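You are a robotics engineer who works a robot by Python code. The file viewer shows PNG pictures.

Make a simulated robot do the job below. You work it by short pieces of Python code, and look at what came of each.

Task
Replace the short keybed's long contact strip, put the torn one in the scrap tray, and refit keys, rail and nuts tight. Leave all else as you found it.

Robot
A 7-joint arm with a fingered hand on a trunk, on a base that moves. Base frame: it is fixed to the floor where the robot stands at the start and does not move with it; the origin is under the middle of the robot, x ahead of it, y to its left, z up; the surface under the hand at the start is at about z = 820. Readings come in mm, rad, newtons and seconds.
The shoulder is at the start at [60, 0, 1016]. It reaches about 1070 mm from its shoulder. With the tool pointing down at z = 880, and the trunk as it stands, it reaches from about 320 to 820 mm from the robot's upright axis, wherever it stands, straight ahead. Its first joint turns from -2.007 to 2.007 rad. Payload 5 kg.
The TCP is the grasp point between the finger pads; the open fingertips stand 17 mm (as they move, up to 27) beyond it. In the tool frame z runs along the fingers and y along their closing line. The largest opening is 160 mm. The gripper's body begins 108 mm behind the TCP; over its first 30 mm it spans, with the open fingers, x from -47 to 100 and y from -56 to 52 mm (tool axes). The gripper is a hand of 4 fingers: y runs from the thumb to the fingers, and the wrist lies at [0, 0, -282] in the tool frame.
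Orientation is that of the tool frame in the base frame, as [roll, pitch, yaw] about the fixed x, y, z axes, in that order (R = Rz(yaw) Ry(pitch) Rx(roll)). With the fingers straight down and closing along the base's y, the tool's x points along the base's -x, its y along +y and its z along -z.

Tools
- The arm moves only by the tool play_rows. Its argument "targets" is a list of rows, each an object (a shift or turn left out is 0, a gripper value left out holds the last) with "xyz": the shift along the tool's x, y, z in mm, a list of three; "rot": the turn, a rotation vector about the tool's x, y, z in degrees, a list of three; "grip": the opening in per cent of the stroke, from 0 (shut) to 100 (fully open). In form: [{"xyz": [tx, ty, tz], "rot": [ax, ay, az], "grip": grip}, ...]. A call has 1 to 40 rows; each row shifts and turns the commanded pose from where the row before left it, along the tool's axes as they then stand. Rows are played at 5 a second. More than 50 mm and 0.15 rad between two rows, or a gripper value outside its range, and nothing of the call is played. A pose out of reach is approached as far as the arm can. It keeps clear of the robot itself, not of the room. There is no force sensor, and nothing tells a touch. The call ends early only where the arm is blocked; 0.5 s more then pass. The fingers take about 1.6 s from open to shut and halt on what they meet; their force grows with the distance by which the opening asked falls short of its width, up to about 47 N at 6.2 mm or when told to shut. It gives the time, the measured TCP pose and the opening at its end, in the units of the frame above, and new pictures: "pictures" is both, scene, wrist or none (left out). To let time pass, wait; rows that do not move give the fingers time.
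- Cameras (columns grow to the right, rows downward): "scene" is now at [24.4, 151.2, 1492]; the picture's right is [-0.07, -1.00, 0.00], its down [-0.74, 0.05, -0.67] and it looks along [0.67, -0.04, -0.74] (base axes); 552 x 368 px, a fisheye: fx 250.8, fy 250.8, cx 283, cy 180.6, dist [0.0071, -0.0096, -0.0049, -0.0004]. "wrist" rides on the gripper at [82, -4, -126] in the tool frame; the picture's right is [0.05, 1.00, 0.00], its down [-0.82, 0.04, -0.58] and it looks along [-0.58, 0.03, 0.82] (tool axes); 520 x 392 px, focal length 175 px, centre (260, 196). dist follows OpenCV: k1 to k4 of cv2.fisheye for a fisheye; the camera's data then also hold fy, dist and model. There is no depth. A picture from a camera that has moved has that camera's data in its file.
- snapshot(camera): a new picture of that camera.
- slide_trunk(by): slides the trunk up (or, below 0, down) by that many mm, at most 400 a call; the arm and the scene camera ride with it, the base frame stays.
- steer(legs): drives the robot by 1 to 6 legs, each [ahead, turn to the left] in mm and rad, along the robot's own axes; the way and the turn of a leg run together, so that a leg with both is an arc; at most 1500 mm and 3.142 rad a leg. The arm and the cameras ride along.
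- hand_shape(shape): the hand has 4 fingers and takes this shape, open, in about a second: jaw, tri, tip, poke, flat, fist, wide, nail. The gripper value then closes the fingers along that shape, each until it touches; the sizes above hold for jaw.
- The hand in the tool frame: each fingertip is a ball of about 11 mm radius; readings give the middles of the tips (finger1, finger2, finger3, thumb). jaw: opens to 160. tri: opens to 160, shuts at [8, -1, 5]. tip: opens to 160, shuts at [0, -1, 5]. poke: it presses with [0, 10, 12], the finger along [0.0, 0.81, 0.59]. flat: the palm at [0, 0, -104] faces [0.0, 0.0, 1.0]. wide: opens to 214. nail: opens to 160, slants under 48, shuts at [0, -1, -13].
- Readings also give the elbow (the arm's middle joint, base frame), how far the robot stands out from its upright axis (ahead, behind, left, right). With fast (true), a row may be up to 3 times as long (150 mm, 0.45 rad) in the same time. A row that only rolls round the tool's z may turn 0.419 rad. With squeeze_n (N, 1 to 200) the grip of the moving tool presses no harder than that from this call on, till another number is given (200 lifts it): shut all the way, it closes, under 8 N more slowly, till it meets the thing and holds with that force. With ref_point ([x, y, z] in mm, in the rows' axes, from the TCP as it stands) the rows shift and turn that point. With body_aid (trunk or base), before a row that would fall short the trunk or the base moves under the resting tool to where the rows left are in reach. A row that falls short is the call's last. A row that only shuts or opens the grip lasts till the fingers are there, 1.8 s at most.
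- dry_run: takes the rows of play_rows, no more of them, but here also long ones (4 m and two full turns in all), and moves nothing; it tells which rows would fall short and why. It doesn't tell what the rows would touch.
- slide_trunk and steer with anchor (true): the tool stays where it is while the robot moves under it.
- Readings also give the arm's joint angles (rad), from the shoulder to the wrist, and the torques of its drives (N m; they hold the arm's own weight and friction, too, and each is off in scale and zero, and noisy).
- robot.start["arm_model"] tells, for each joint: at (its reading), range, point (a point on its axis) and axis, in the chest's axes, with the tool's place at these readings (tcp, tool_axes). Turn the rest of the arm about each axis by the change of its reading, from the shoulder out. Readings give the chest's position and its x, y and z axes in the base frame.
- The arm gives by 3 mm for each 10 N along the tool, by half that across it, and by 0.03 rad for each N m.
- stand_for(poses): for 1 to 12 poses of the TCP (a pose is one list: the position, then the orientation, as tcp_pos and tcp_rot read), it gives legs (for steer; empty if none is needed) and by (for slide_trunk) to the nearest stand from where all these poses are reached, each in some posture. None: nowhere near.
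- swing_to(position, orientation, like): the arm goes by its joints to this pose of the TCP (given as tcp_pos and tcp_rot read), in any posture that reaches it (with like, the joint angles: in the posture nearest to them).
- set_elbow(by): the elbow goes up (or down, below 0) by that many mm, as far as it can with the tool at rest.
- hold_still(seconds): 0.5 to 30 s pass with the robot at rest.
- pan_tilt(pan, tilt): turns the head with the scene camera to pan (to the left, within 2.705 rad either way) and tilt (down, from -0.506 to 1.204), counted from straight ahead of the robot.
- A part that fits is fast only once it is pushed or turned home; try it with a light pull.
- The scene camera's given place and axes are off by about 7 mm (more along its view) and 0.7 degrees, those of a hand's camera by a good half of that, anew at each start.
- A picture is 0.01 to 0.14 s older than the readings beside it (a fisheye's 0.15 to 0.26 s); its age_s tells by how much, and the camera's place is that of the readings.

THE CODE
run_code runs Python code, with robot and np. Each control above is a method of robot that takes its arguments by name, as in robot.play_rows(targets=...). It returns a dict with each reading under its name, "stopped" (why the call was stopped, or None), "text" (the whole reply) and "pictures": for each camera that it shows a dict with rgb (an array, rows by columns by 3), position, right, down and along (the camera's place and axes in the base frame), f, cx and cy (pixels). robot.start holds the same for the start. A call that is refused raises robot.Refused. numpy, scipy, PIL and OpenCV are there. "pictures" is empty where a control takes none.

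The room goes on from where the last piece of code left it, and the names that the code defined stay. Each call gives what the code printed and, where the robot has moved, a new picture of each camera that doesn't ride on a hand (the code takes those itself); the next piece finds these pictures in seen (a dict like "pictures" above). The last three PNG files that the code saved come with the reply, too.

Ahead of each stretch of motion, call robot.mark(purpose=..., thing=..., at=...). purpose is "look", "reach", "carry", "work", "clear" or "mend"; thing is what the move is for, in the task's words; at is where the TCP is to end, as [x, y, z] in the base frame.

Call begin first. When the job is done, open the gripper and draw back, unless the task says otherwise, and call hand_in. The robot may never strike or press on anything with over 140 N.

Request:
begin()

```text
The code runs in /workdir/runs/start0.
time: 0.0
tcp_pos: [369.1, 417.5, 1038.9]
tcp_rot: [-3.14, -0.001, -3.141]
width: 159.8
shape: jaw
fingertips: [[30.1, 90.3, 7.8], [0.2, 90.4, 6.6], [-30.6, 89.9, 6.1], [0.0, -92.3, 4.3]]
joint angles: [-0.471, 0.269, 0.562, 1.595, -0.613, 1.574, -0.981]
joint torques: [-0.74, -19.68, 0.39, -7.5, -0.01, -0.1, 0.16]
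elbow: [171.1, 79.7, 1382.7]
trunk travel left (down, up): [-625.0, 365.0]
robot x, y, heading: [2.3, 0.9, 0.002]
stands out: [433.0, 302.0, 520.0, 345.0]
chest position: [0.3, 0.9, 1015.4]
chest axes: [[1.0, 0.0, 0.0], [0.0, 1.0, -0.0002], [0.0, 0.0002, 1.0]]
head pan, tilt: [-0.066, 0.833]
at 0 s; pictures: scene
```

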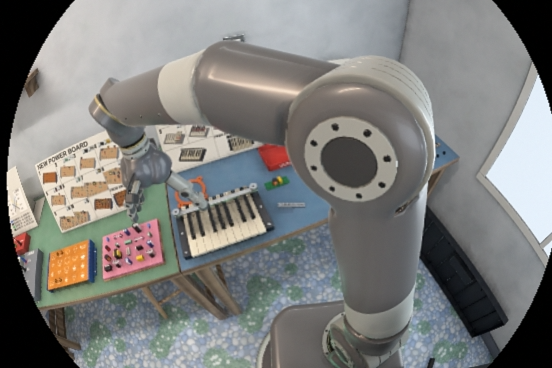

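```python
from PIL import Image
import cv2, json
print({k:v for k,v in robot.start.items() if k not in ('pictures','text')})
def save(p,name,s=3,crop=None):
    im=Image.fromarray(p['rgb'] if isinstance(p,dict) else p)
    if crop: im=im.crop(crop)
    im=im.resize((int(im.width*s),int(im.height*s)),Image.BICUBIC); im.save(name)
r=robot.snapshot(camera='scene'); ps=r['pictures']['scene']
r=robot.snapshot(camera='wrist'); pw=r['pictures']['wrist']
print({k:v for k,v in ps.items() if k!='rgb'});print({k:v for k,v in pw.items() if k!='rgb'})
save(ps,'s.png',3); save(pw,'w.png',3); save(ps,'s2.png',7,(140,120,330,280))
```

```text
{'stopped': None, 'time': 0.0, 'tcp_pos': [369.1, 417.5, 1038.9], 'tcp_rot': [-3.14, -0.001, -3.141], 'width': 159.8, 'shape': 'jaw', 'fingertips': [[30.1, 90.3, 7.8], [0.2, 90.4, 6.6], [-30.6, 89.9, 6.1], [0.0, -92.3, 4.3]], 'joint angles': [-0.471, 0.269, 0.562, 1.595, -0.613, 1.574, -0.981], 'joint torques': [-0.74, -19.68, 0.39, -7.5, -0.01, -0.1, 0.16], 'elbow': [171.1, 79.7, 1382.7], 'trunk travel left (down, up)': [-625.0, 365.0], 'robot x, y, heading': [2.3, 0.9, 0.002], 'stands out': [433.0, 302.0, 520.0, 345.0], 'chest position': [0.3, 0.9, 1015.4], 'chest axes': [[1.0, 0.0, 0.0], [0.0, 1.0, -0.0002], [0.0, 0.0002, 1.0]], 'head pan, tilt': [-0.066, 0.833], 'arm_model': {'at': [-0.47194, 0.26913, 0.56269, 1.59453, -0.61209, 1.57411, -0.98088], 'range': [[-1.95477, 1.95477], [-0.31416, 2.70526], [-2.56563, 2.56563], [0.03491, 2.56563], [-2.86234, 2.86234], [-2.86234, 2.86234], [-3.00197, 3.00197]], 'point': [[60.0, -0.2, -99.9], [60.0, -0.2, 0.1], [87.4, 13.8, 112.0], [170.7, 80.0, 364.2], [240.6, 191.6, 370.9], [368.4, 416.9, 304.8], [368.4, 416.9, 234.8]], 'axis': [[0.0, 0.0002, -1.0], [-0.4546, 0.8907, 0.0001], [0.2367, 0.1207, 0.9641],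 [-0.8426, 0.5195, 0.1419], [0.4779, 0.8428, -0.2475], [-0.4816, 0.7197, -0.5001], [0.0001, 0.0002, -1.0]], 'slides': [False, False, False, False, False, False, False], 'tcp': [368.4, 416.9, 23.0], 'tool_axes': [[-1.0, 0.0, -0.0001], [0.0, 1.0, 0.0002], [0.0001, 0.0002, -1.0]]}}
{'position': array([  24.4,  151.2, 1492. ]), 'right': array([-6.610e-02, -9.978e-01,  2.000e-04]), 'down': array([-0.7383,  0.0488, -0.6727]), 'along': array([ 0.6712, -0.0446, -0.7399]), 'f': 250.8, 'cx': 283.0, 'cy': 180.6, 'fy': 250.8, 'dist': array([ 0.0071, -0.0096, -0.0049, -0.0004]), 'model': 'fisheye', 'age_s': 0.202}
{'position': array([ 285.1,  412.4, 1165.4]), 'right': array([-5.180e-02,  9.987e-01,  2.000e-04]), 'down': array([0.8145, 0.0421, 0.5787]), 'along': array([ 0.5779,  0.0302, -0.8156]), 'f': 174.7, 'cx': 260.0, 'cy': 196.0, 'age_s': 0.083}
at 0 s; pictures: s.png, w.png, s2.png
```

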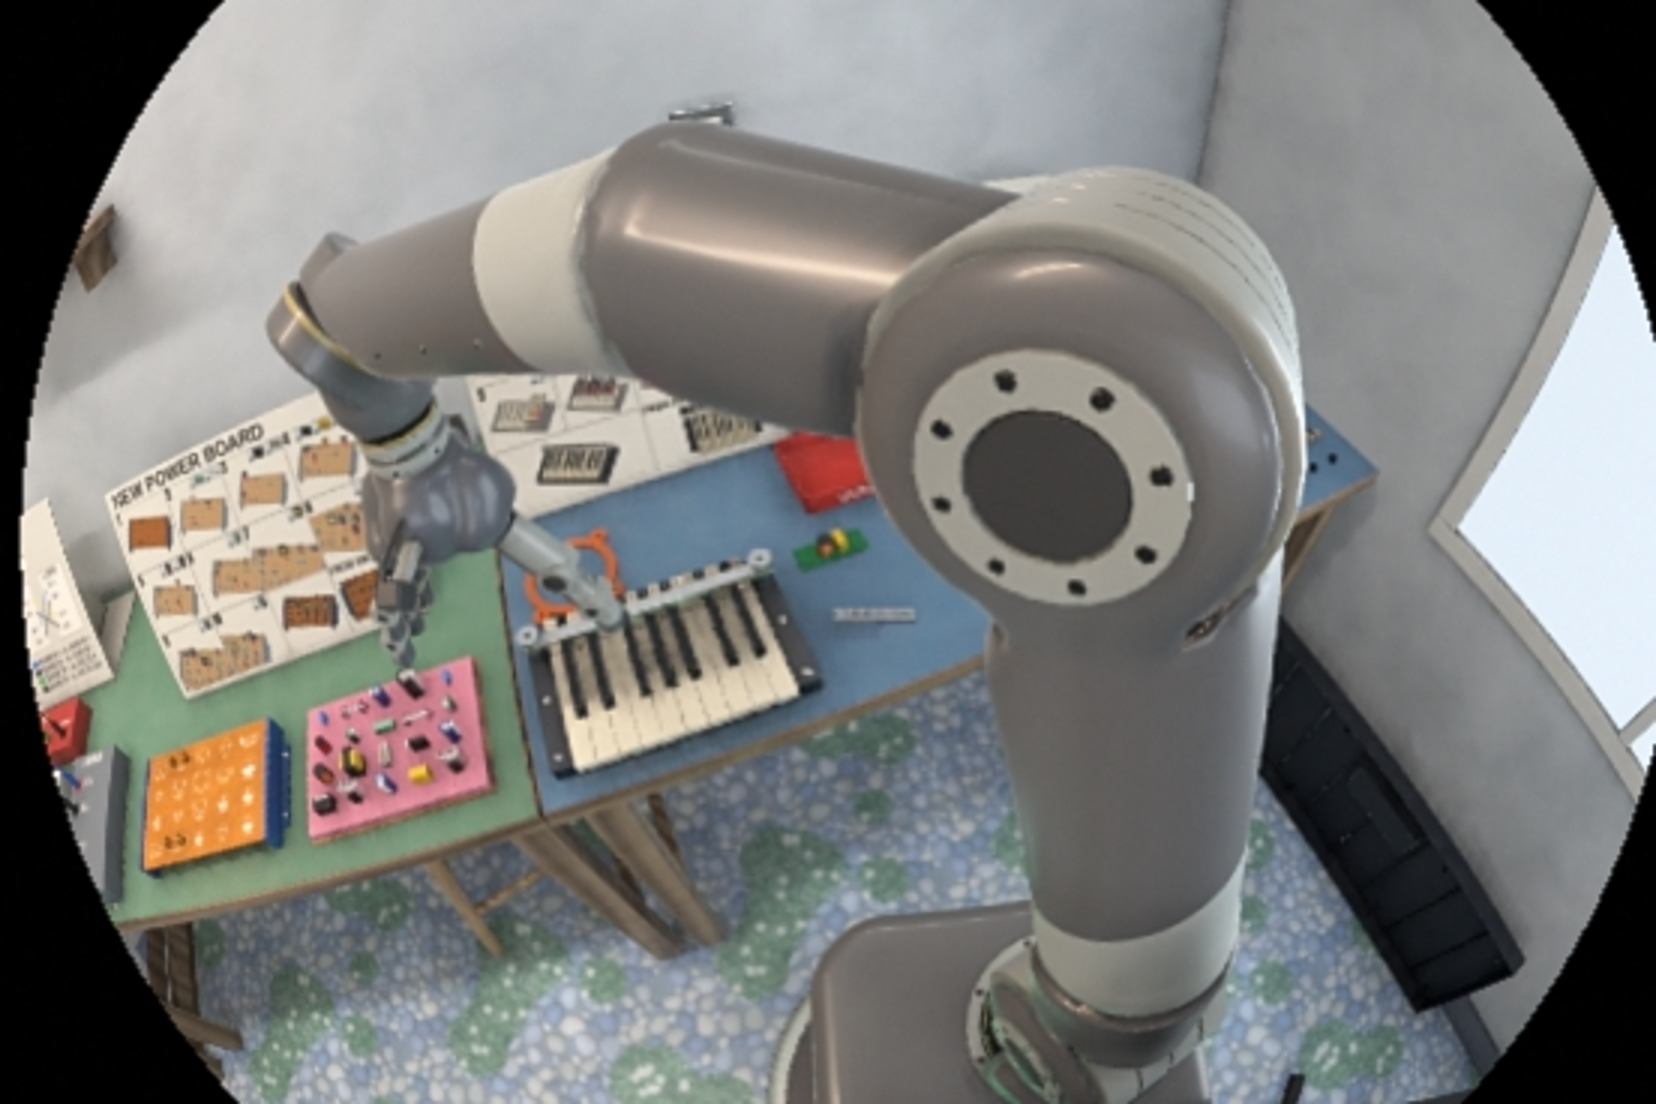

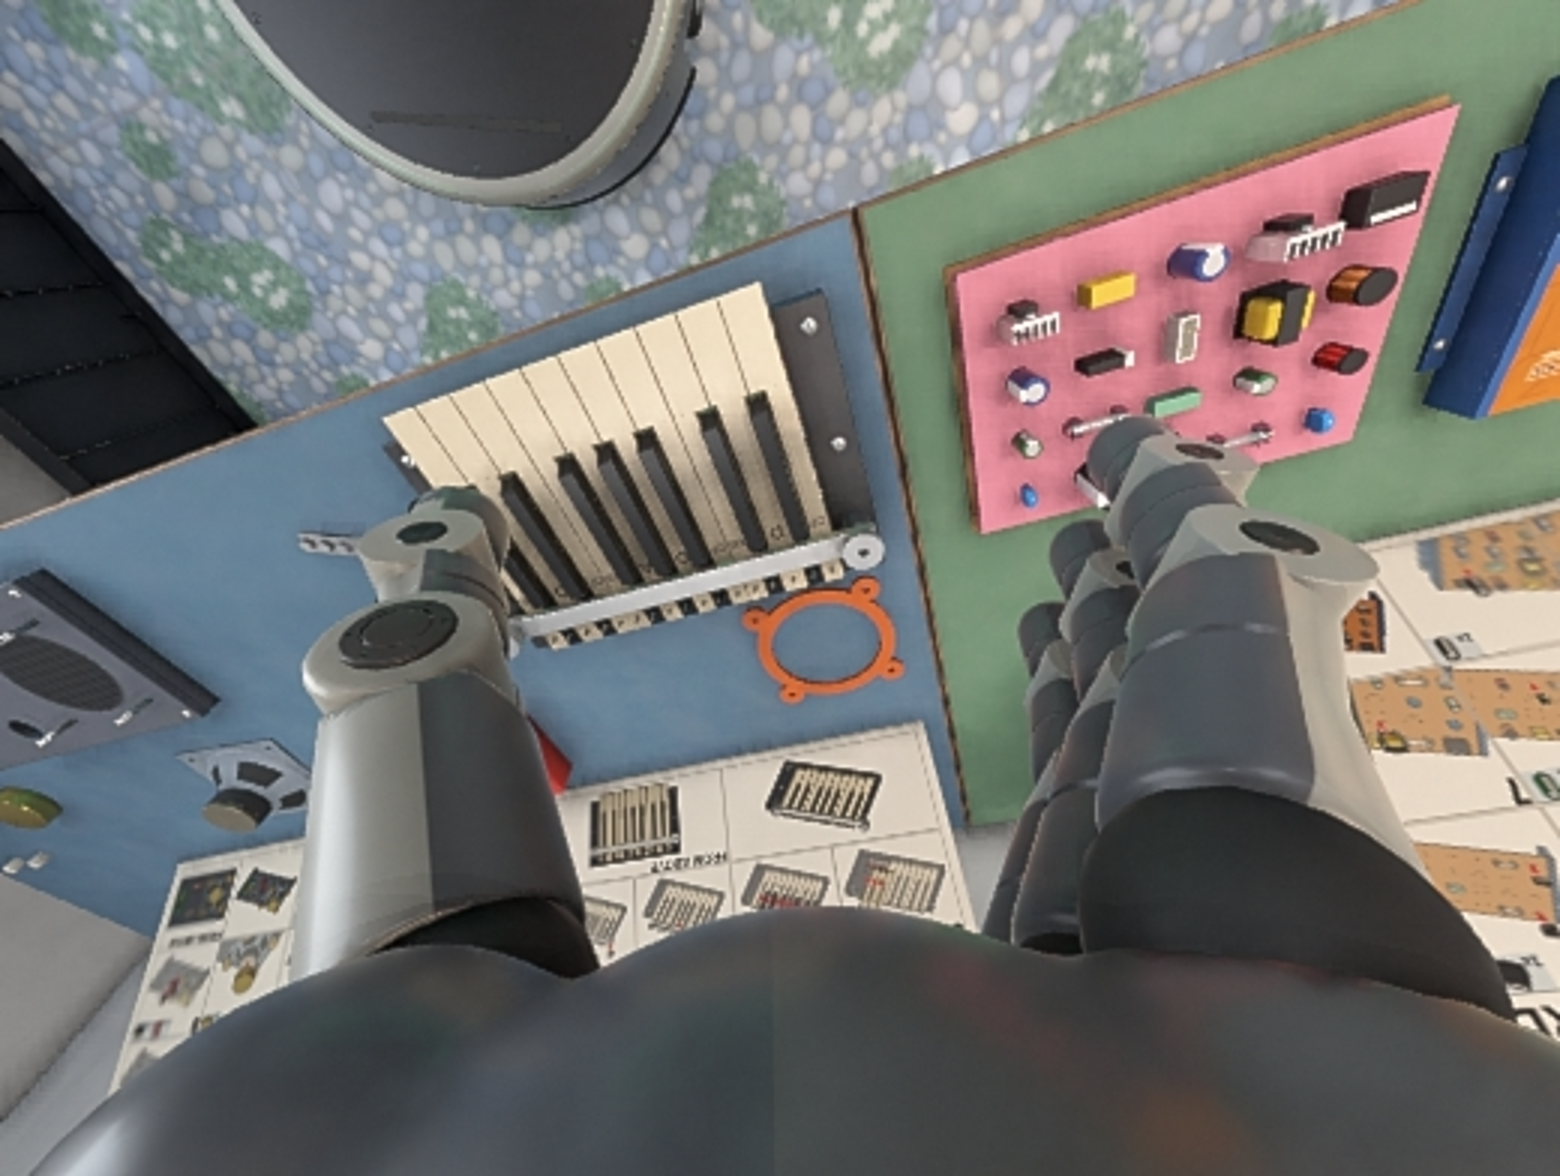

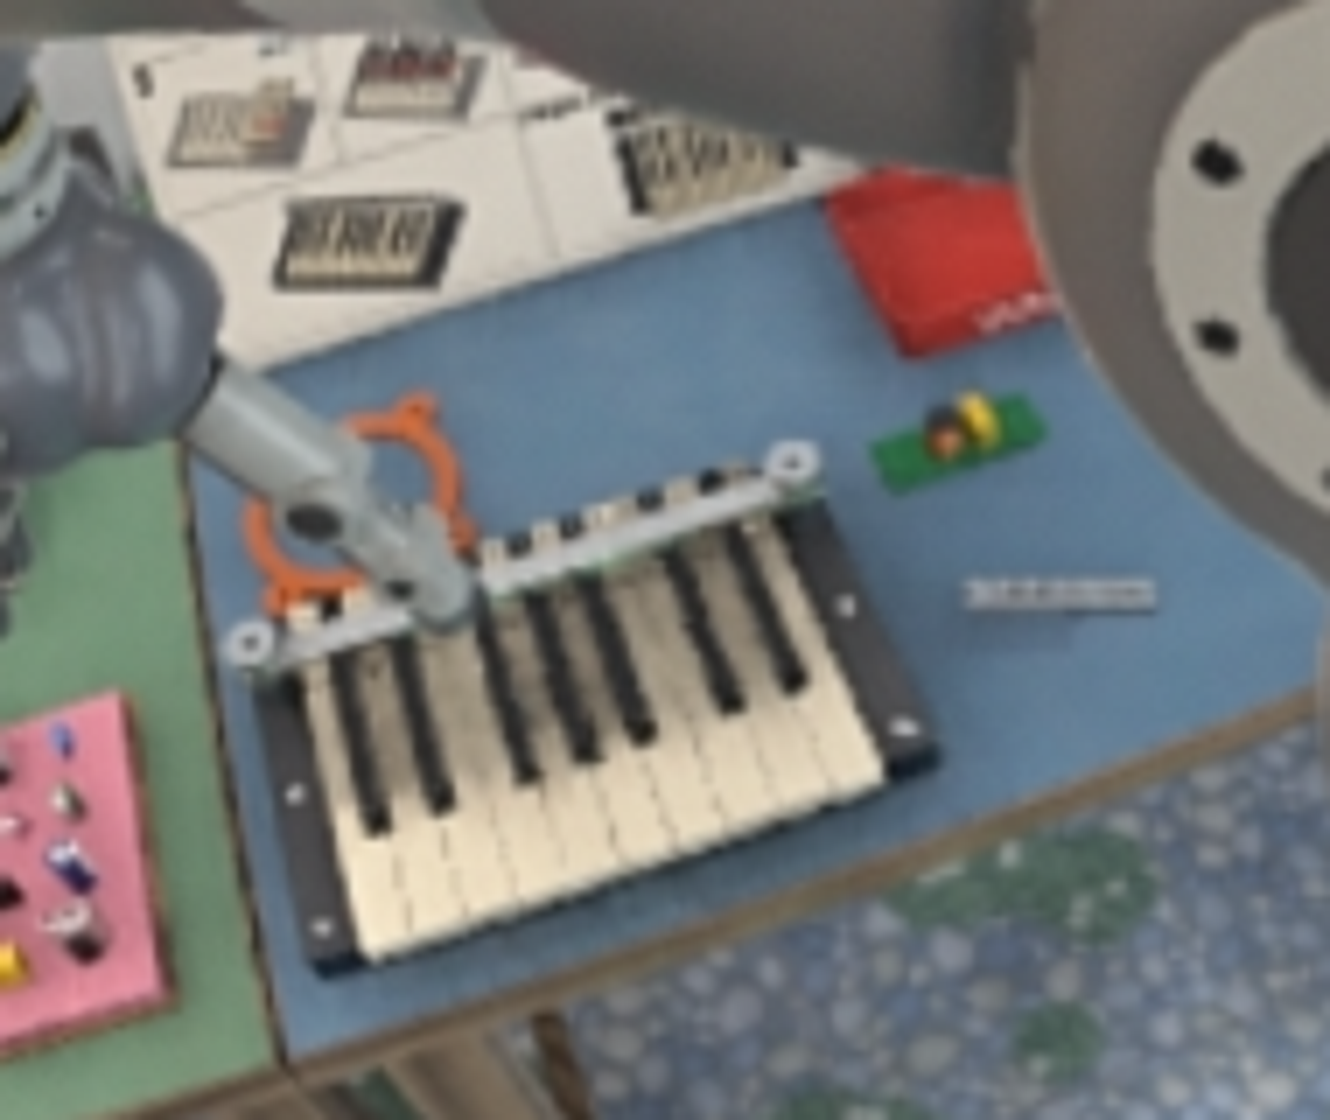

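```python
from scipy.spatial.transform import Rotation as Rot
def proj(p,X):
    X=np.asarray(X,float); d=X-p['position']
    x=d@p['right']; y=d@p['down']; z=d@p['along']
    if p.get('model')=='fisheye':
        r=np.hypot(x,y); th=np.arctan2(r,z); k=p['dist']
        td=th*(1+k[0]*th**2+k[1]*th**4+k[2]*th**6+k[3]*th**8)
        s=td/np.maximum(r,1e-9)
        return np.stack([p['cx']+p['f']*x*s,p['cy']+p['fy']*y*s],-1)
    z=np.where(z<1,1e-6,z)
    return np.stack([p['cx']+p['f']*x/z,p['cy']+p['f']*y/z],-1)
def ray(p,u,v):
    a=(u-p['cx'])/p['f']; b=(v-p['cy'])/p['f']
    if p.get('model')=='fisheye':
        td=np.hypot(a,b); k=p['dist']; th=td
        for i in range(20): th=td/(1+k[0]*th**2+k[1]*th**4+k[2]*th**6+k[3]*th**8)
        s=np.sin(th)/max(td,1e-9); d=a*s*p['right']+b*s*p['down']+np.cos(th)*p['along']
    else: d=a*p['right']+b*p['down']+p['along']
    return d/np.linalg.norm(d)
def onz(p,u,v,z):
    d=ray(p,u,v); return p['position']+d*(z-p['position'][2])/d[2]
def tri(obs):
    A=np.zeros((3,3));b=np.zeros(3)
    for p,u,v in obs:
        d=ray(p,u,v);M=np.eye(3)-np.outer(d,d);A+=M;b+=M@p['position']
    X=np.linalg.solve(A,b)
    return X,[np.round(proj(p,X)-[u,v],1) for p,u,v in obs]
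def ortho(p,z,x0,x1,y0,y1,s=2,name=None,grid=50):
    xs=np.arange(x1,x0,-1/s); ys=np.arange(y1,y0,-1/s)
    X,Y=np.meshgrid(xs,ys,indexing='ij'); uv=proj(p,np.stack([X,Y,np.full_like(X,z)],-1)).astype(np.float32)
    im=cv2.remap(p['rgb'],uv[...,0],uv[...,1],cv2.INTER_CUBIC)
    if grid:
        for x in range(int(np.ceil(x0/grid))*grid,int(x1),grid):
            r_=int((x1-x)*s); cv2.line(im,(0,r_),(12,r_),(255,255,0),1); cv2.putText(im,str(x),(14,r_+4),0,0.45,(255,255,0),1)
            for y in range(int(np.ceil(y0/grid))*grid,int(y1),grid): cv2.circle(im,(int((y1-y)*s),r_),1,(255,0,255),-1)
        for y in range(int(np.ceil(y0/grid))*grid,int(y1),grid):
            c=int((y1-y)*s); cv2.line(im,(c,0),(c,12),(255,255,0),1); cv2.putText(im,str(y),(c-14,26),0,0.45,(255,255,0),1)
    if name: Image.fromarray(im).save(name)
    return im
ps0,pw0=ps,pw
ortho(ps,820,200,950,-250,700,1.5,'a.png'); ortho(pw,820,200,950,-250,700,1.5,'b.png')
save(pw,'c.png',8,(160,230,340,330))
```

```text
at 0 s; pictures: a.png, b.png, c.png
```

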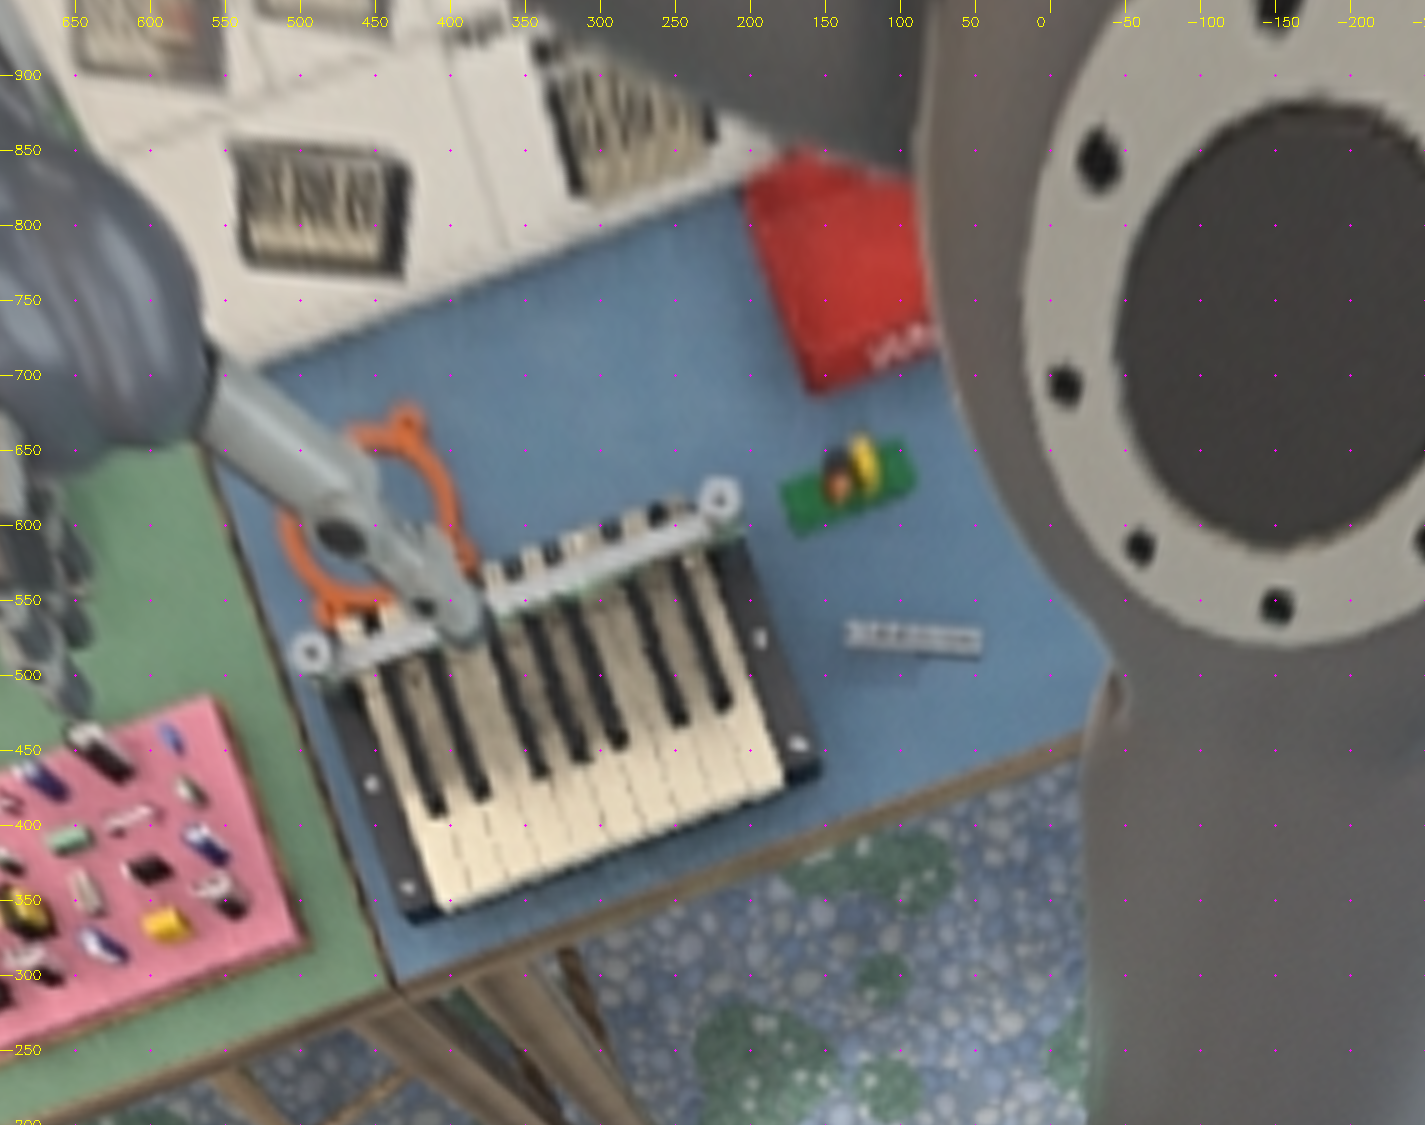

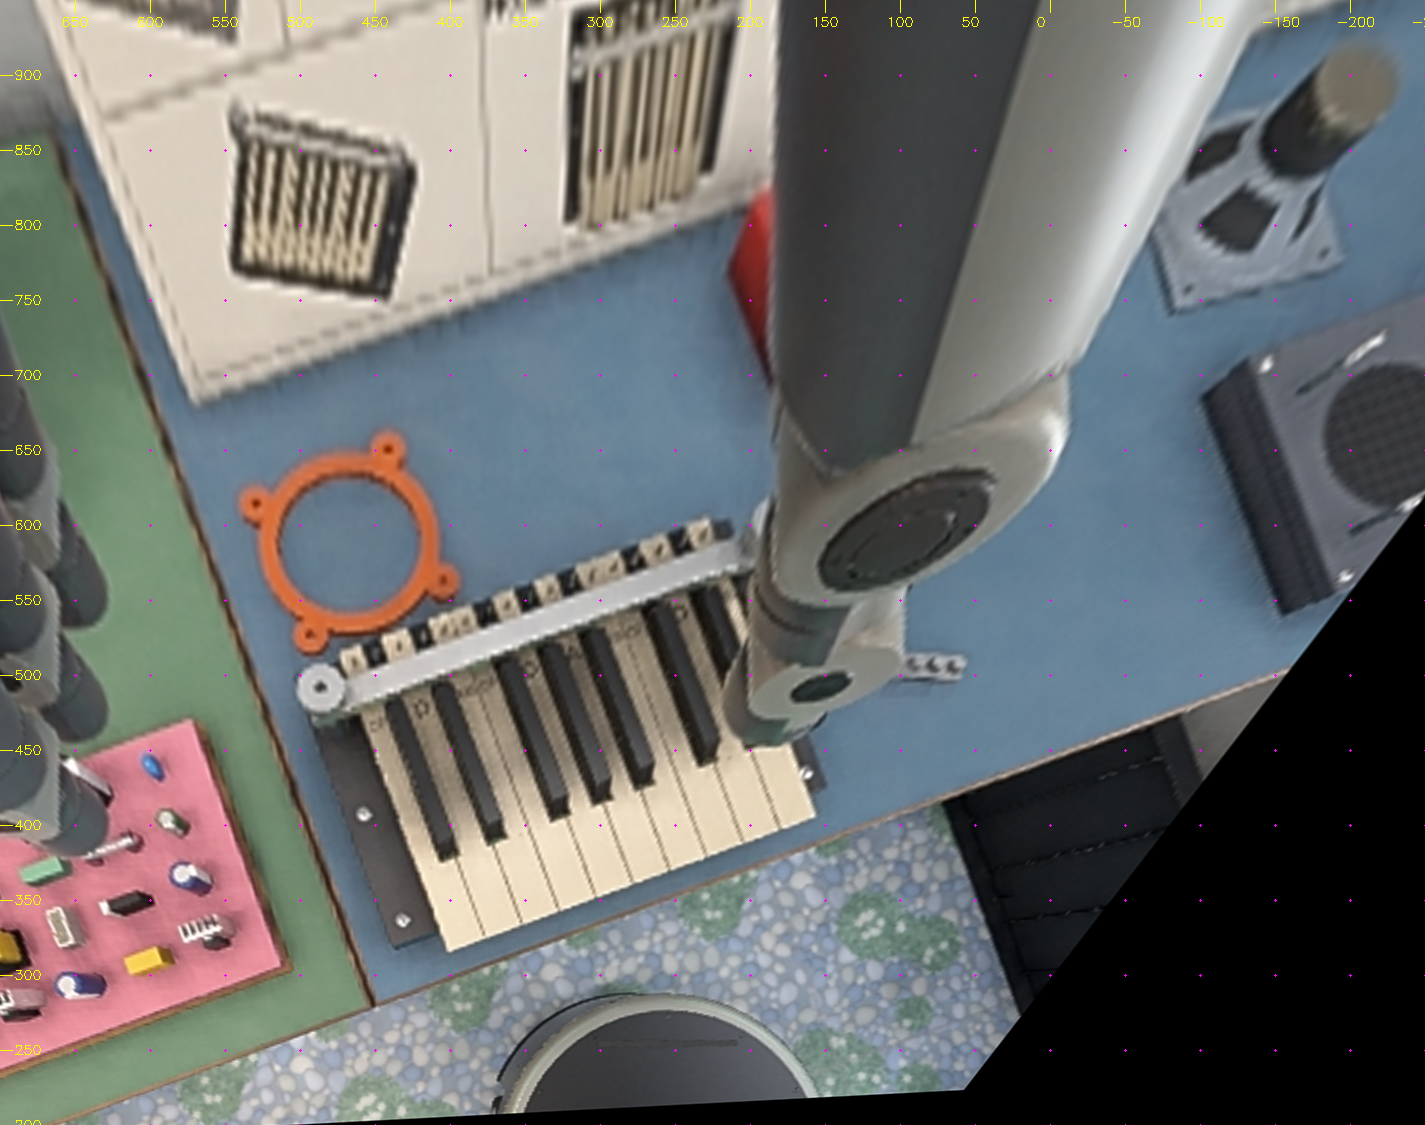

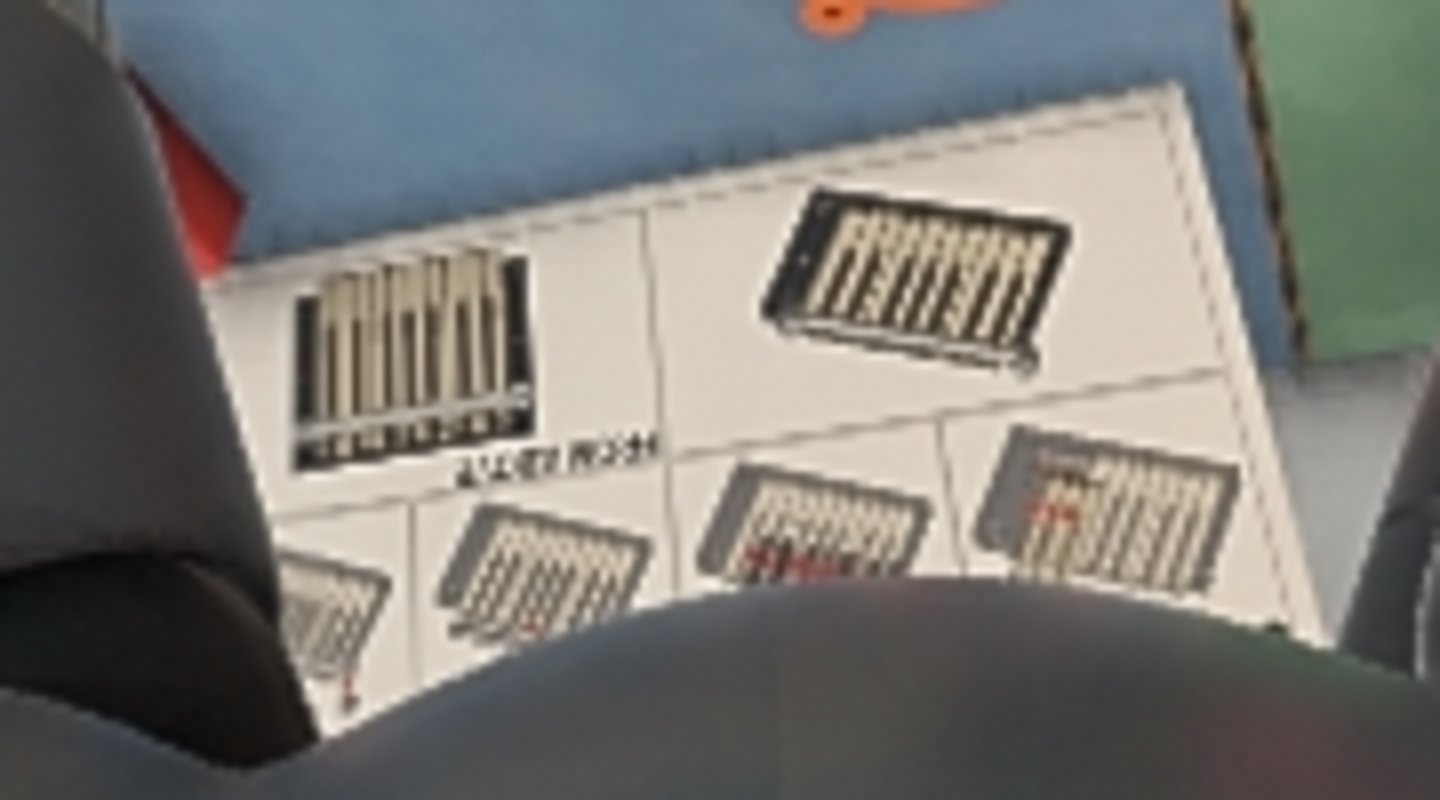

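```python
robot.mark(purpose='look',thing='keybed and its instruction sheet',at=[369,417,1039])
r=robot.set_elbow(by=-200); print(r['text'])
r=robot.pan_tilt(pan=0.25,tilt=0.7); print(r['text'])
ps=robot.snapshot(camera='scene')['pictures']['scene']
save(ps,'s.png',3)
```

```text
time: 3.3
tcp_pos: [369.5, 417.9, 1038.9]
tcp_rot: [3.138, -0.003, 3.138]
width: 159.8
shape: jaw
fingertips: [[29.6, 89.8, 6.3], [-0.8, 89.9, 5.4], [-29.8, 90.0, 6.4], [0.0, -92.3, 4.3]]
joint angles: [-0.038, 1.18, 1.941, 1.599, -2.08, 2.435, -0.723]
joint torques: [-1.07, -24.84, 7.54, -1.99, 0.02, -0.01, 0.21]
elbow: [413.3, 51.1, 1176.4]
trunk travel left (down, up): [-625.0, 365.0]
robot x, y, heading: [2.3, 0.9, 0.002]
stands out: [487.0, 302.0, 520.0, 345.0]
chest position: [0.7, -0.3, 1017.7]
chest axes: [[1.0, 0.0, -0.0004], [0.0, 1.0, -0.0004], [0.0004, 0.0004, 1.0]]
head pan, tilt: [-0.066, 0.833]
time: 4.5
tcp_pos: [369.2, 417.7, 1038.8]
tcp_rot: [-3.142, 0.001, -3.141]
width: 159.8
shape: jaw
fingertips: [[29.6, 89.8, 6.3], [-0.8, 89.9, 5.4], [-29.8, 90.0, 6.4], [0.0, -92.3, 4.3]]
joint angles: [-0.038, 1.175, 1.936, 1.597, -2.077, 2.433, -0.724]
joint torques: [-0.7, -22.91, 8.21, -2.04, 0.1, -0.2, 0.12]
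elbow: [411.7, 50.6, 1179.2]
trunk travel left (down, up): [-625.0, 365.0]
robot x, y, heading: [2.3, 0.9, 0.002]
stands out: [486.0, 302.0, 520.0, 345.0]
chest position: [0.4, -0.4, 1017.6]
chest axes: [[1.0, 0.0, -0.0001], [0.0, 1.0, -0.0002], [0.0001, 0.0002, 1.0]]
head pan, tilt: [0.248, 0.7]
at 5 s; pictures: scene, s.png
```

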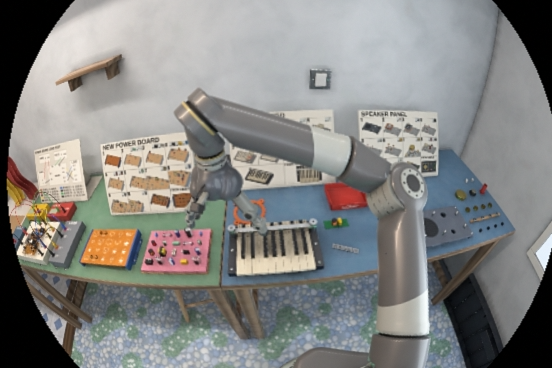

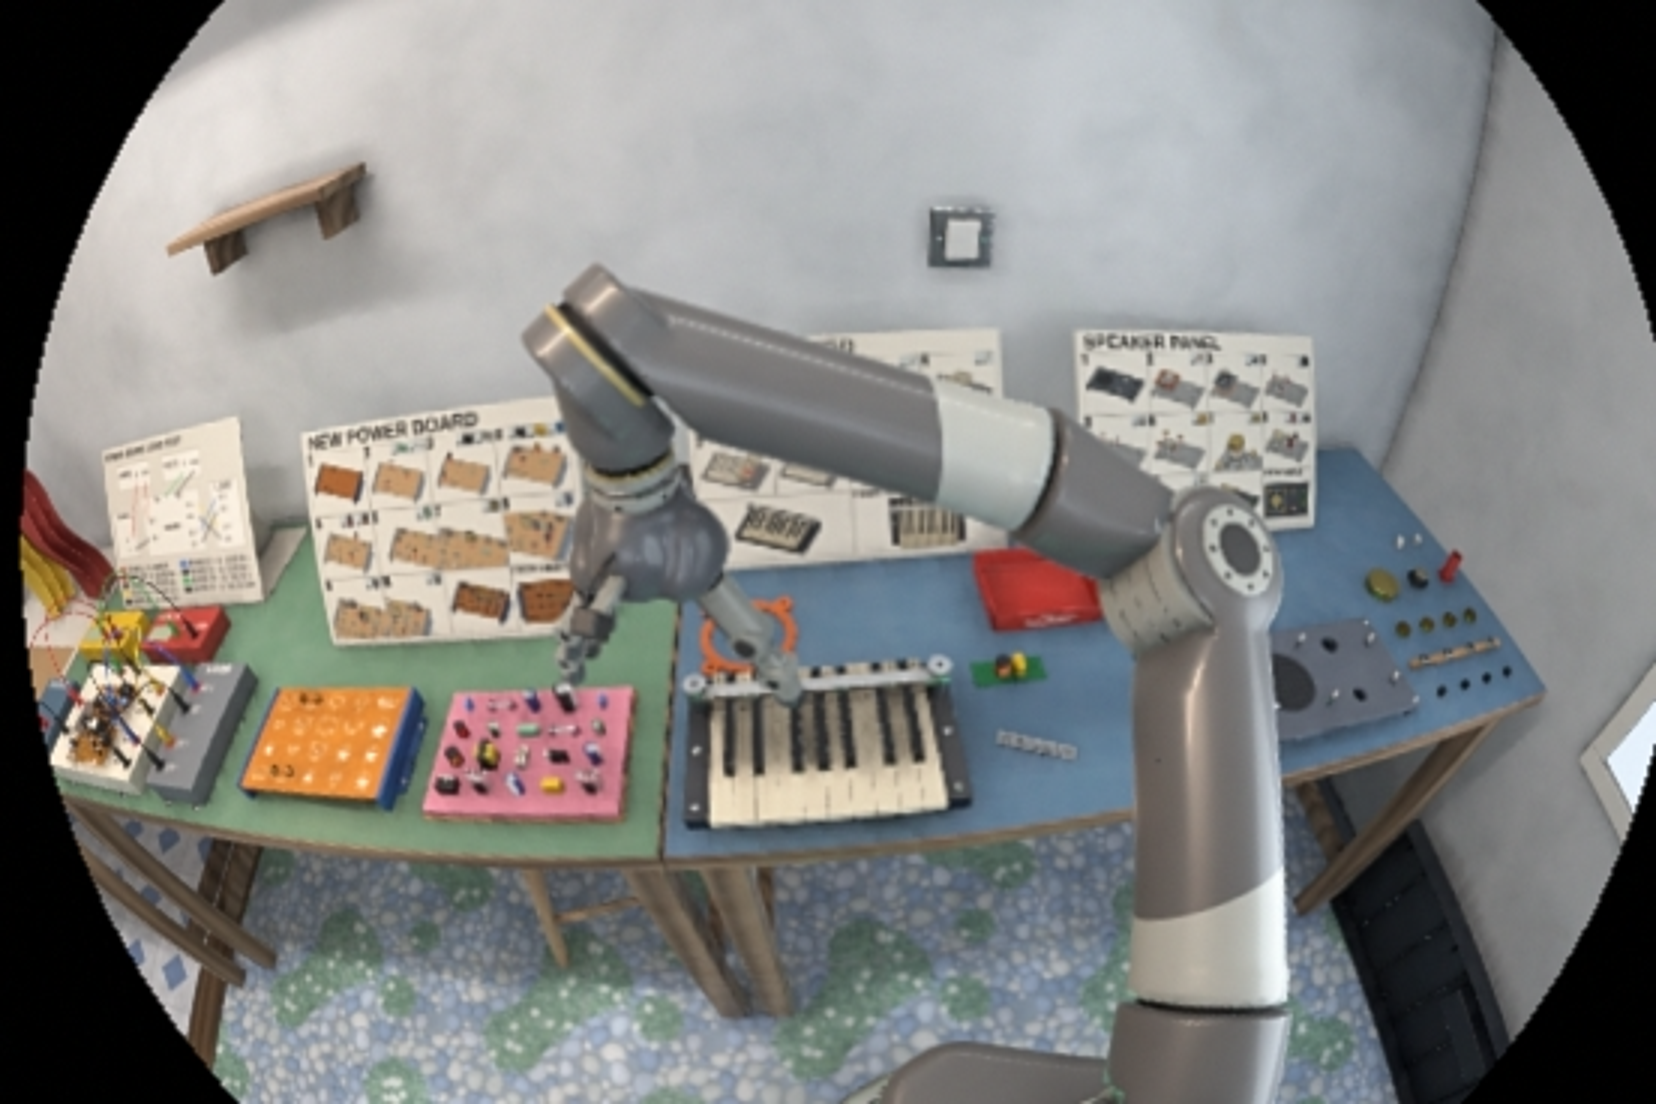

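```python
ps1=ps
pw1=robot.snapshot(camera='wrist')['pictures']['wrist']
def savegrid(p,name,crop,s,step=10):
    im=Image.fromarray(p['rgb']).crop(crop); im=np.array(im.resize((im.width*s,im.height*s),Image.BICUBIC))
    for u in range((crop[0]//step+1)*step,crop[2],step):
        c=int((u-crop[0]+0.5)*s); cv2.line(im,(c,0),(c,8),(255,255,0),1); cv2.putText(im,str(u),(c-14,22),0,0.42,(255,255,0),1)
        for v in range((crop[1]//step+1)*step,crop[3],step): cv2.circle(im,(c,int((v-crop[1]+0.5)*s)),1,(255,0,255),-1)
    for v in range((crop[1]//step+1)*step,crop[3],step):
        c=int((v-crop[1]+0.5)*s); cv2.line(im,(0,c),(8,c),(255,255,0),1); cv2.putText(im,str(v),(10,c+4),0,0.42,(255,255,0),1)
    Image.fromarray(im).save(name)
def avg(cam,n=6):
    ps_=[robot.snapshot(camera=cam)['pictures'][cam] for i in range(n)]
    p=dict(ps_[-1]); p['rgb']=np.clip(np.mean([q['rgb'] for q in ps_],0)+0.5,0,255).astype(np.uint8); return p
ps1=avg('scene'); pw1=avg('wrist')
savegrid(ps1,'a.png',(215,170,375,290),9); savegrid(pw1,'b.png',(90,80,320,245),6)
print(robot.snapshot(camera='scene')['text'])
```

```text
taken
at 5 s; pictures: a.png, b.png
```

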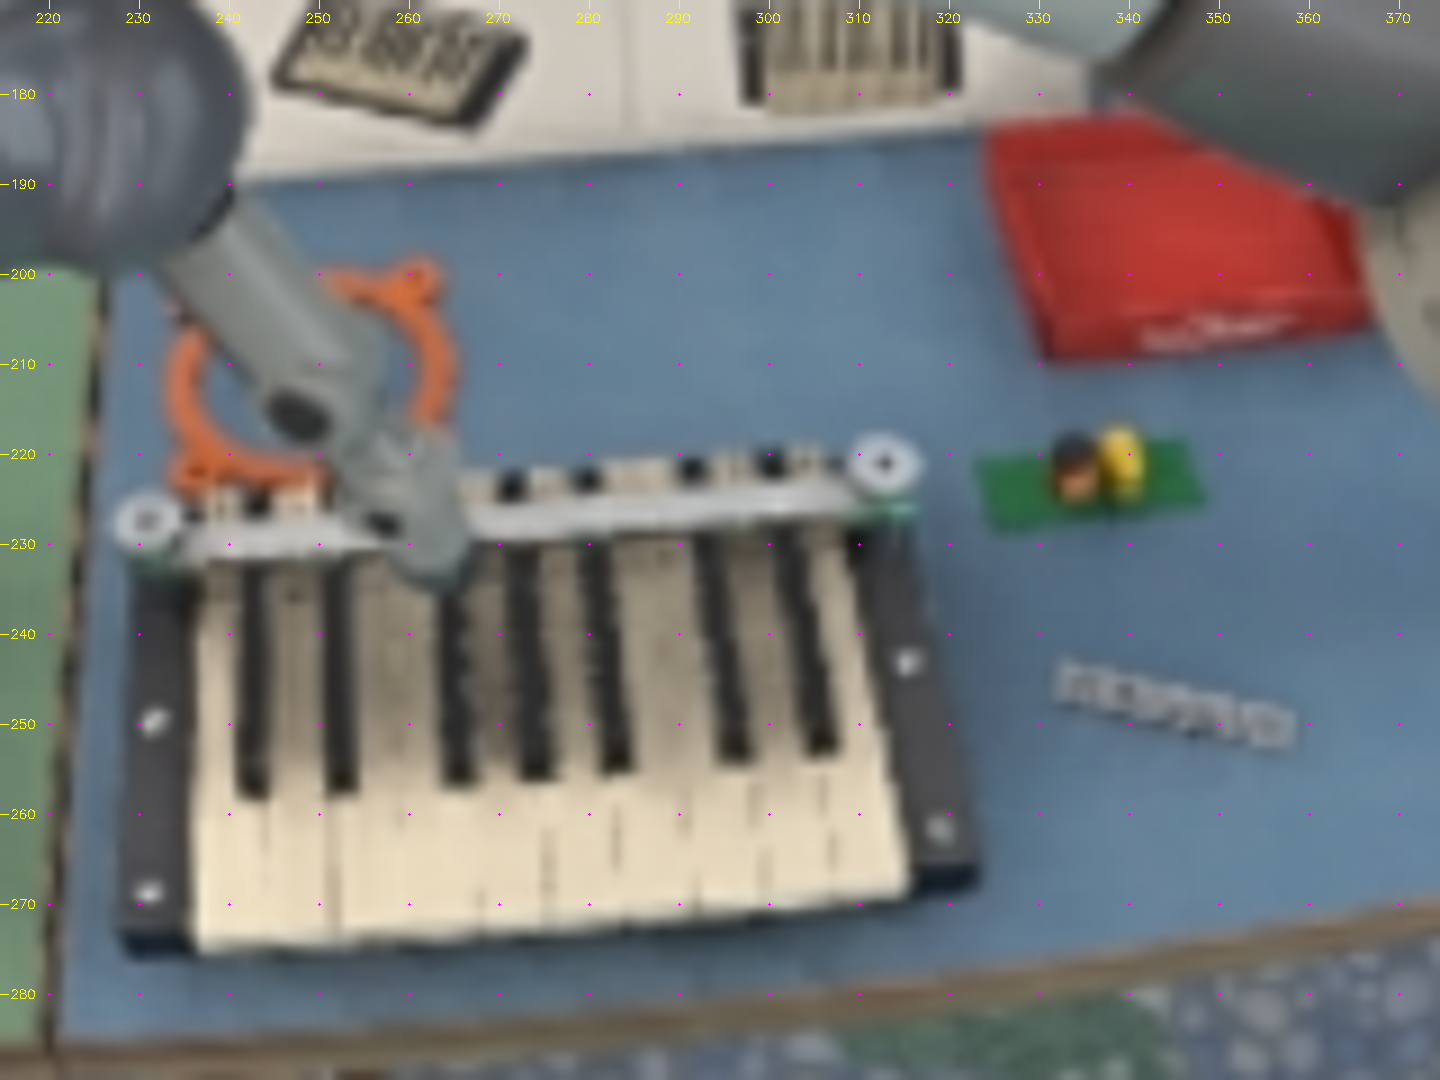

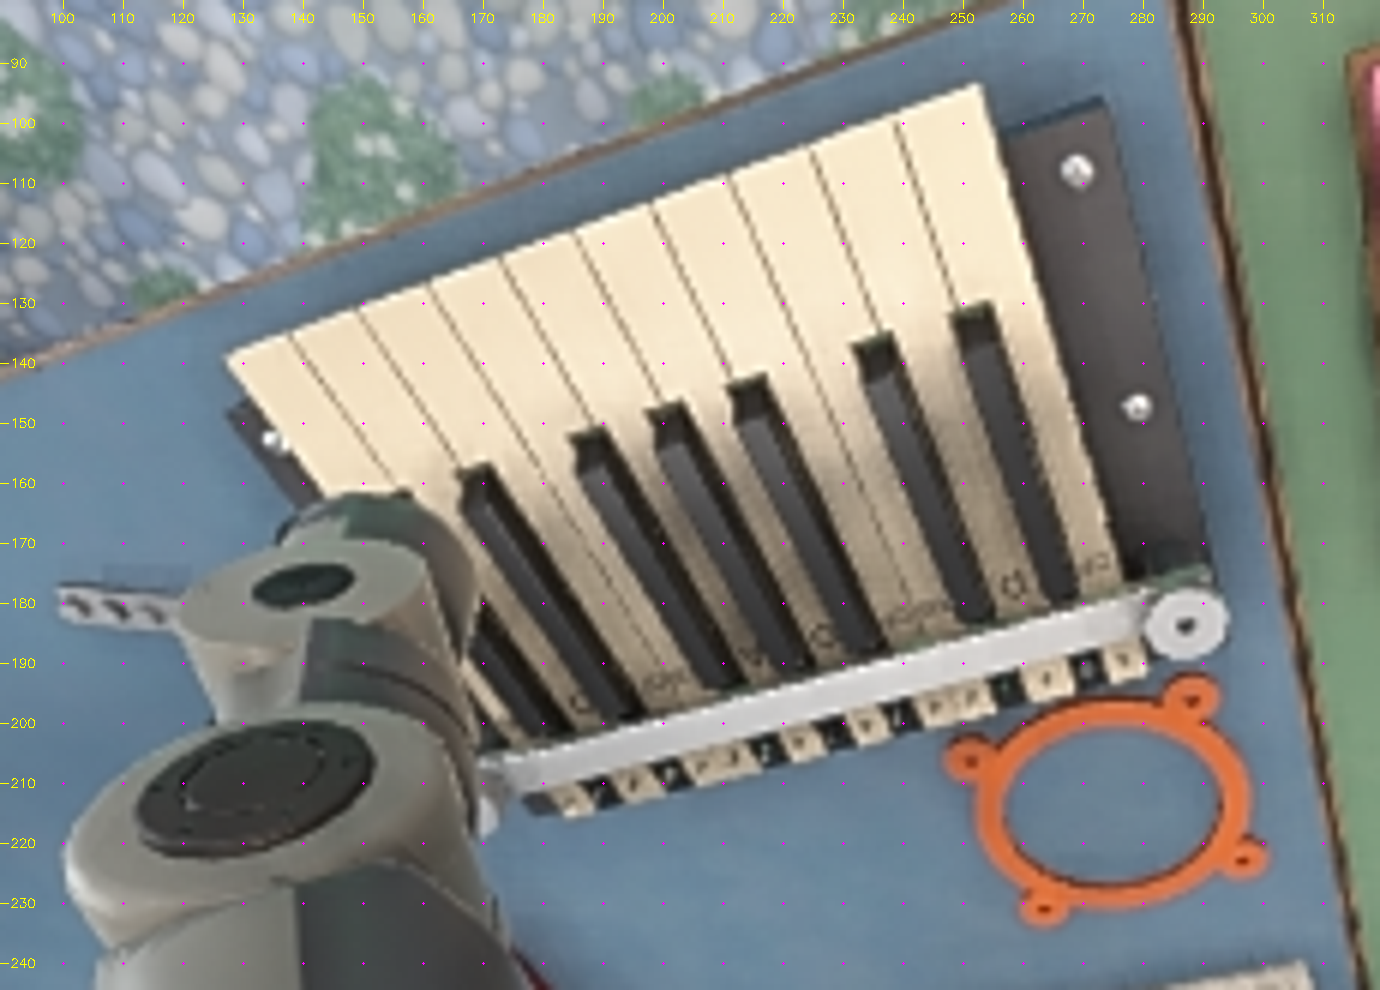

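```python
np.set_printoptions(precision=2,suppress=True,linewidth=150)
P={'nutL':((231,227.4),(287.2,183.7)),'scrFL':((231,268.7),(269,107.8)),'scrML':((231.5,249.6),(279,147.3)),'scrFR':((319,261.7),(135,152.8)),
'keyFL':((236,274),(252.7,93.5)),'keyFR':((315.6,267.5),(127,139)),'ring':((261.5,200.5),(263.6,231)),'tablecorner':((220.5,286),None)}
for k,(a,b) in P.items():
    if b: print(k,*tri([(ps1,*a),(pw1,*b)]))
print(onz(ps1,313,221,870),onz(ps1,332,245,820),onz(ps1,358.5,250.7,820))
print({k:v for k,v in pw1.items() if k!='rgb'},{k:v for k,v in ps1.items() if k!='rgb'})
```

```text
nutL [469.86 471.24 874.92] [array([-2. ,  2.5]), array([-2.4,  4.7])]
scrFL [336.31 422.27 862.3 ] [array([-2.9,  1.2]), array([-4.6,  4.2])]
scrML [401.23 446.39 858.86] [array([-2.6,  1.7]), array([-3.8,  4.1])]
scrFR [433.62 173.61 843.11] [array([-1.2,  2.7]), array([-1.1,  4.6])]
keyFL [317.13 396.83 876.2 ] [array([-2.9,  1.4]), array([-4.7,  4.9])]
keyFR [401.1  180.71 860.04] [array([-1.5,  2.8]), array([-1.4,  5. ])]
ring [727.91 449.55 757.03] [array([0.1, 1.9]), array([0.5, 2.3])]
[580.19 216.1  870.  ] [532.86 138.67 820.  ] [527.25  47.13 820.  ]
{'position': array([ 285.1,  412.6, 1165.2]), 'right': array([-0.05,  1.  ,  0.  ]), 'down': array([0.81, 0.04, 0.58]), 'along': array([ 0.58,  0.03, -0.82]), 'f': 174.7, 'cx': 260.0, 'cy': 196.0, 'age_s': 0.078} {'position': array([  28.4,  179.3, 1504.9]), 'right': array([ 0.25, -0.97,  0.  ]), 'down': array([-0.62, -0.16, -0.76]), 'along': array([ 0.74,  0.19, -0.64]), 'f': 250.8, 'cx': 283.0, 'cy': 180.6, 'fy': 250.8, 'dist': array([ 0.01, -0.01, -0.  , -0.  ]), 'model': 'fisheye', 'age_s': 0.197}
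at 5 s; pictures: none, as the robot has not moved
```

```python
TH=np.radians(20.4); RK=Rot.from_euler('z',TH).as_matrix()
def k2b(p): return np.asarray(p,float)@RK.T
def b2k(p): return np.asarray(p,float)@RK
RD=np.diag([-1.,1,-1])
def ori(yaw=0,pitch=0,roll=0):
    # yaw about vertical (deg, ccw from above), pitch>0 tips the fingers away from the robot
    return RK@Rot.from_euler('z',yaw,degrees=True).as_matrix()@Rot.from_euler('y',-pitch,degrees=True).as_matrix()@Rot.from_euler('x',roll,degrees=True).as_matrix()@RD
class S: pass
S.p=np.array(robot.start['tcp_pos']); S.R=Rot.from_euler('xyz',[np.pi,0,np.pi]).as_matrix(); S.last=r
def meas(r=None):
    r=r or S.last
    return np.array(r['tcp_pos']),Rot.from_euler('xyz',r['tcp_rot']).as_matrix()
def mkrows(wps,step=40,astep=0.14,p=None,R=None,ease=True):
    p=S.p.copy() if p is None else p; R=S.R.copy() if R is None else R; rows=[]
    for w in wps:
        q=k2b(w['p']) if 'p' in w else p; Q=w.get('R',R)
        rv=Rot.from_matrix(R.T@Q).as_rotvec(); st=w.get('step',step); ast=w.get('astep',astep)
        n=max(1,int(np.ceil(max(np.linalg.norm(q-p)/st,np.linalg.norm(rv)/ast)-1e-6)))
        p0,R0=p.copy(),R.copy()
        for i in range(1,n+1):
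            t=i/n; pn=p0+(q-p0)*t; Rn=R0@Rot.from_rotvec(rv*t).as_matrix()
            row={'xyz':[float(x) for x in R.T@(pn-p)],'rot':[float(x) for x in np.degrees(Rot.from_matrix(R.T@Rn).as_rotvec())]}
            if 'g' in w and (i==1): row['grip']=float(w['g'])
            rows.append(row); p,R=pn,Rn
    return rows,p,R
def report(r):
    p,R=meas(r); e=np.degrees(Rot.from_matrix(R@S.R.T).as_rotvec())@RK
    print('t',r['time'],'K',b2k(p).round(1),'err',b2k(p-S.p).round(1),'rot err',e.round(2),'w',r['width'],'stop',r['stopped'],'q',r['joint angles'])
def go(wps,step=40,astep=0.14,quiet=False,**kw):
    rows,p,R=mkrows(wps,step,astep)
    for i in range(0,len(rows),40):
        r=robot.play_rows(targets=rows[i:i+40],**kw); S.last=r
        if r['stopped']: print('STOPPED',r['text']); S.p,S.R=meas(r); return r
    S.p,S.R=p,R
    if not quiet: report(r)
    return r
def dry(wps,**kw):
    rows,p,R=mkrows(wps,**kw); r=robot.dry_run(targets=rows[:40]); print(len(rows),r['text'])
V=[]  # all wrist views with the tool pose
def shot(tag='',n=5):
    p=avg('wrist',n); p['tag']=tag; p['tp'],p['tR']=meas(); p['tips']=np.array(S.last['fingertips']); V.append(p); return p
pw0['tp'],pw0['tR']=meas(robot.start); pw0['tag']='start'; pw0['tips']=np.array(robot.start['fingertips']); V.append(pw0)
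print(b2k(S.p))
for p in (pw0,):
    Rt=p['tR']; print(Rt.T@(p['position']-p['tp']),Rt.T@p['right'],Rt.T@p['down'],Rt.T@p['along'])
dry([dict(p=[590,170,1010],R=ori(0,5)),dict(p=[760,120,1000],R=ori(0,32)),dict(p=[617,10,930],R=ori(0,0))])
```

```text
[ 491.48  262.66 1038.9 ]
[  84.13   -5.25 -126.41] [ 0.05  1.   -0.  ] [-0.81  0.04 -0.58] [-0.58  0.03  0.81]
14 every row is in reach
fingertips at the last pose, as now bent (base frame): [[515.0, 298.0, 924.0], [543.0, 308.0, 924.0], [571.0, 319.0, 924.0], [606.0, 138.0, 926.0]]
at 5 s; pictures: scene
```

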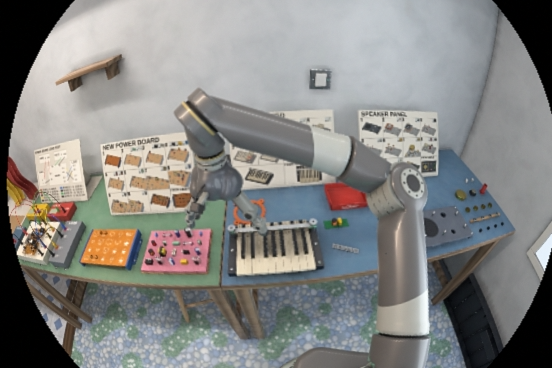

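```python
robot.mark(purpose='look',thing='keybed and its instruction sheet',at=list(k2b([600,150,985])))
go([dict(p=[600,150,985],R=ori(0,0))])
p=shot('mid'); save(p,'w.png',3)
Rt=p['tR']; print(Rt.T@(p['position']-p['tp']),Rt.T@p['right'],Rt.T@p['down'],Rt.T@p['along'])
ps=avg('scene'); save(ps,'s.png',7,(200,90,400,290))
```

```text
t 6.0 K [597.5 150.  985.8] err [-2.5  0.   0.8] rot err [0.26 0.46 0.26] w 159.8 stop None q [0.164, 1.223, 1.815, 1.508, -2.056, 2.295, -1.335]
[  82.07   -4.66 -126.07] [ 0.05  1.   -0.  ] [-0.81  0.04 -0.58] [-0.58  0.03  0.82]
at 6 s; pictures: scene, w.png, s.png
```

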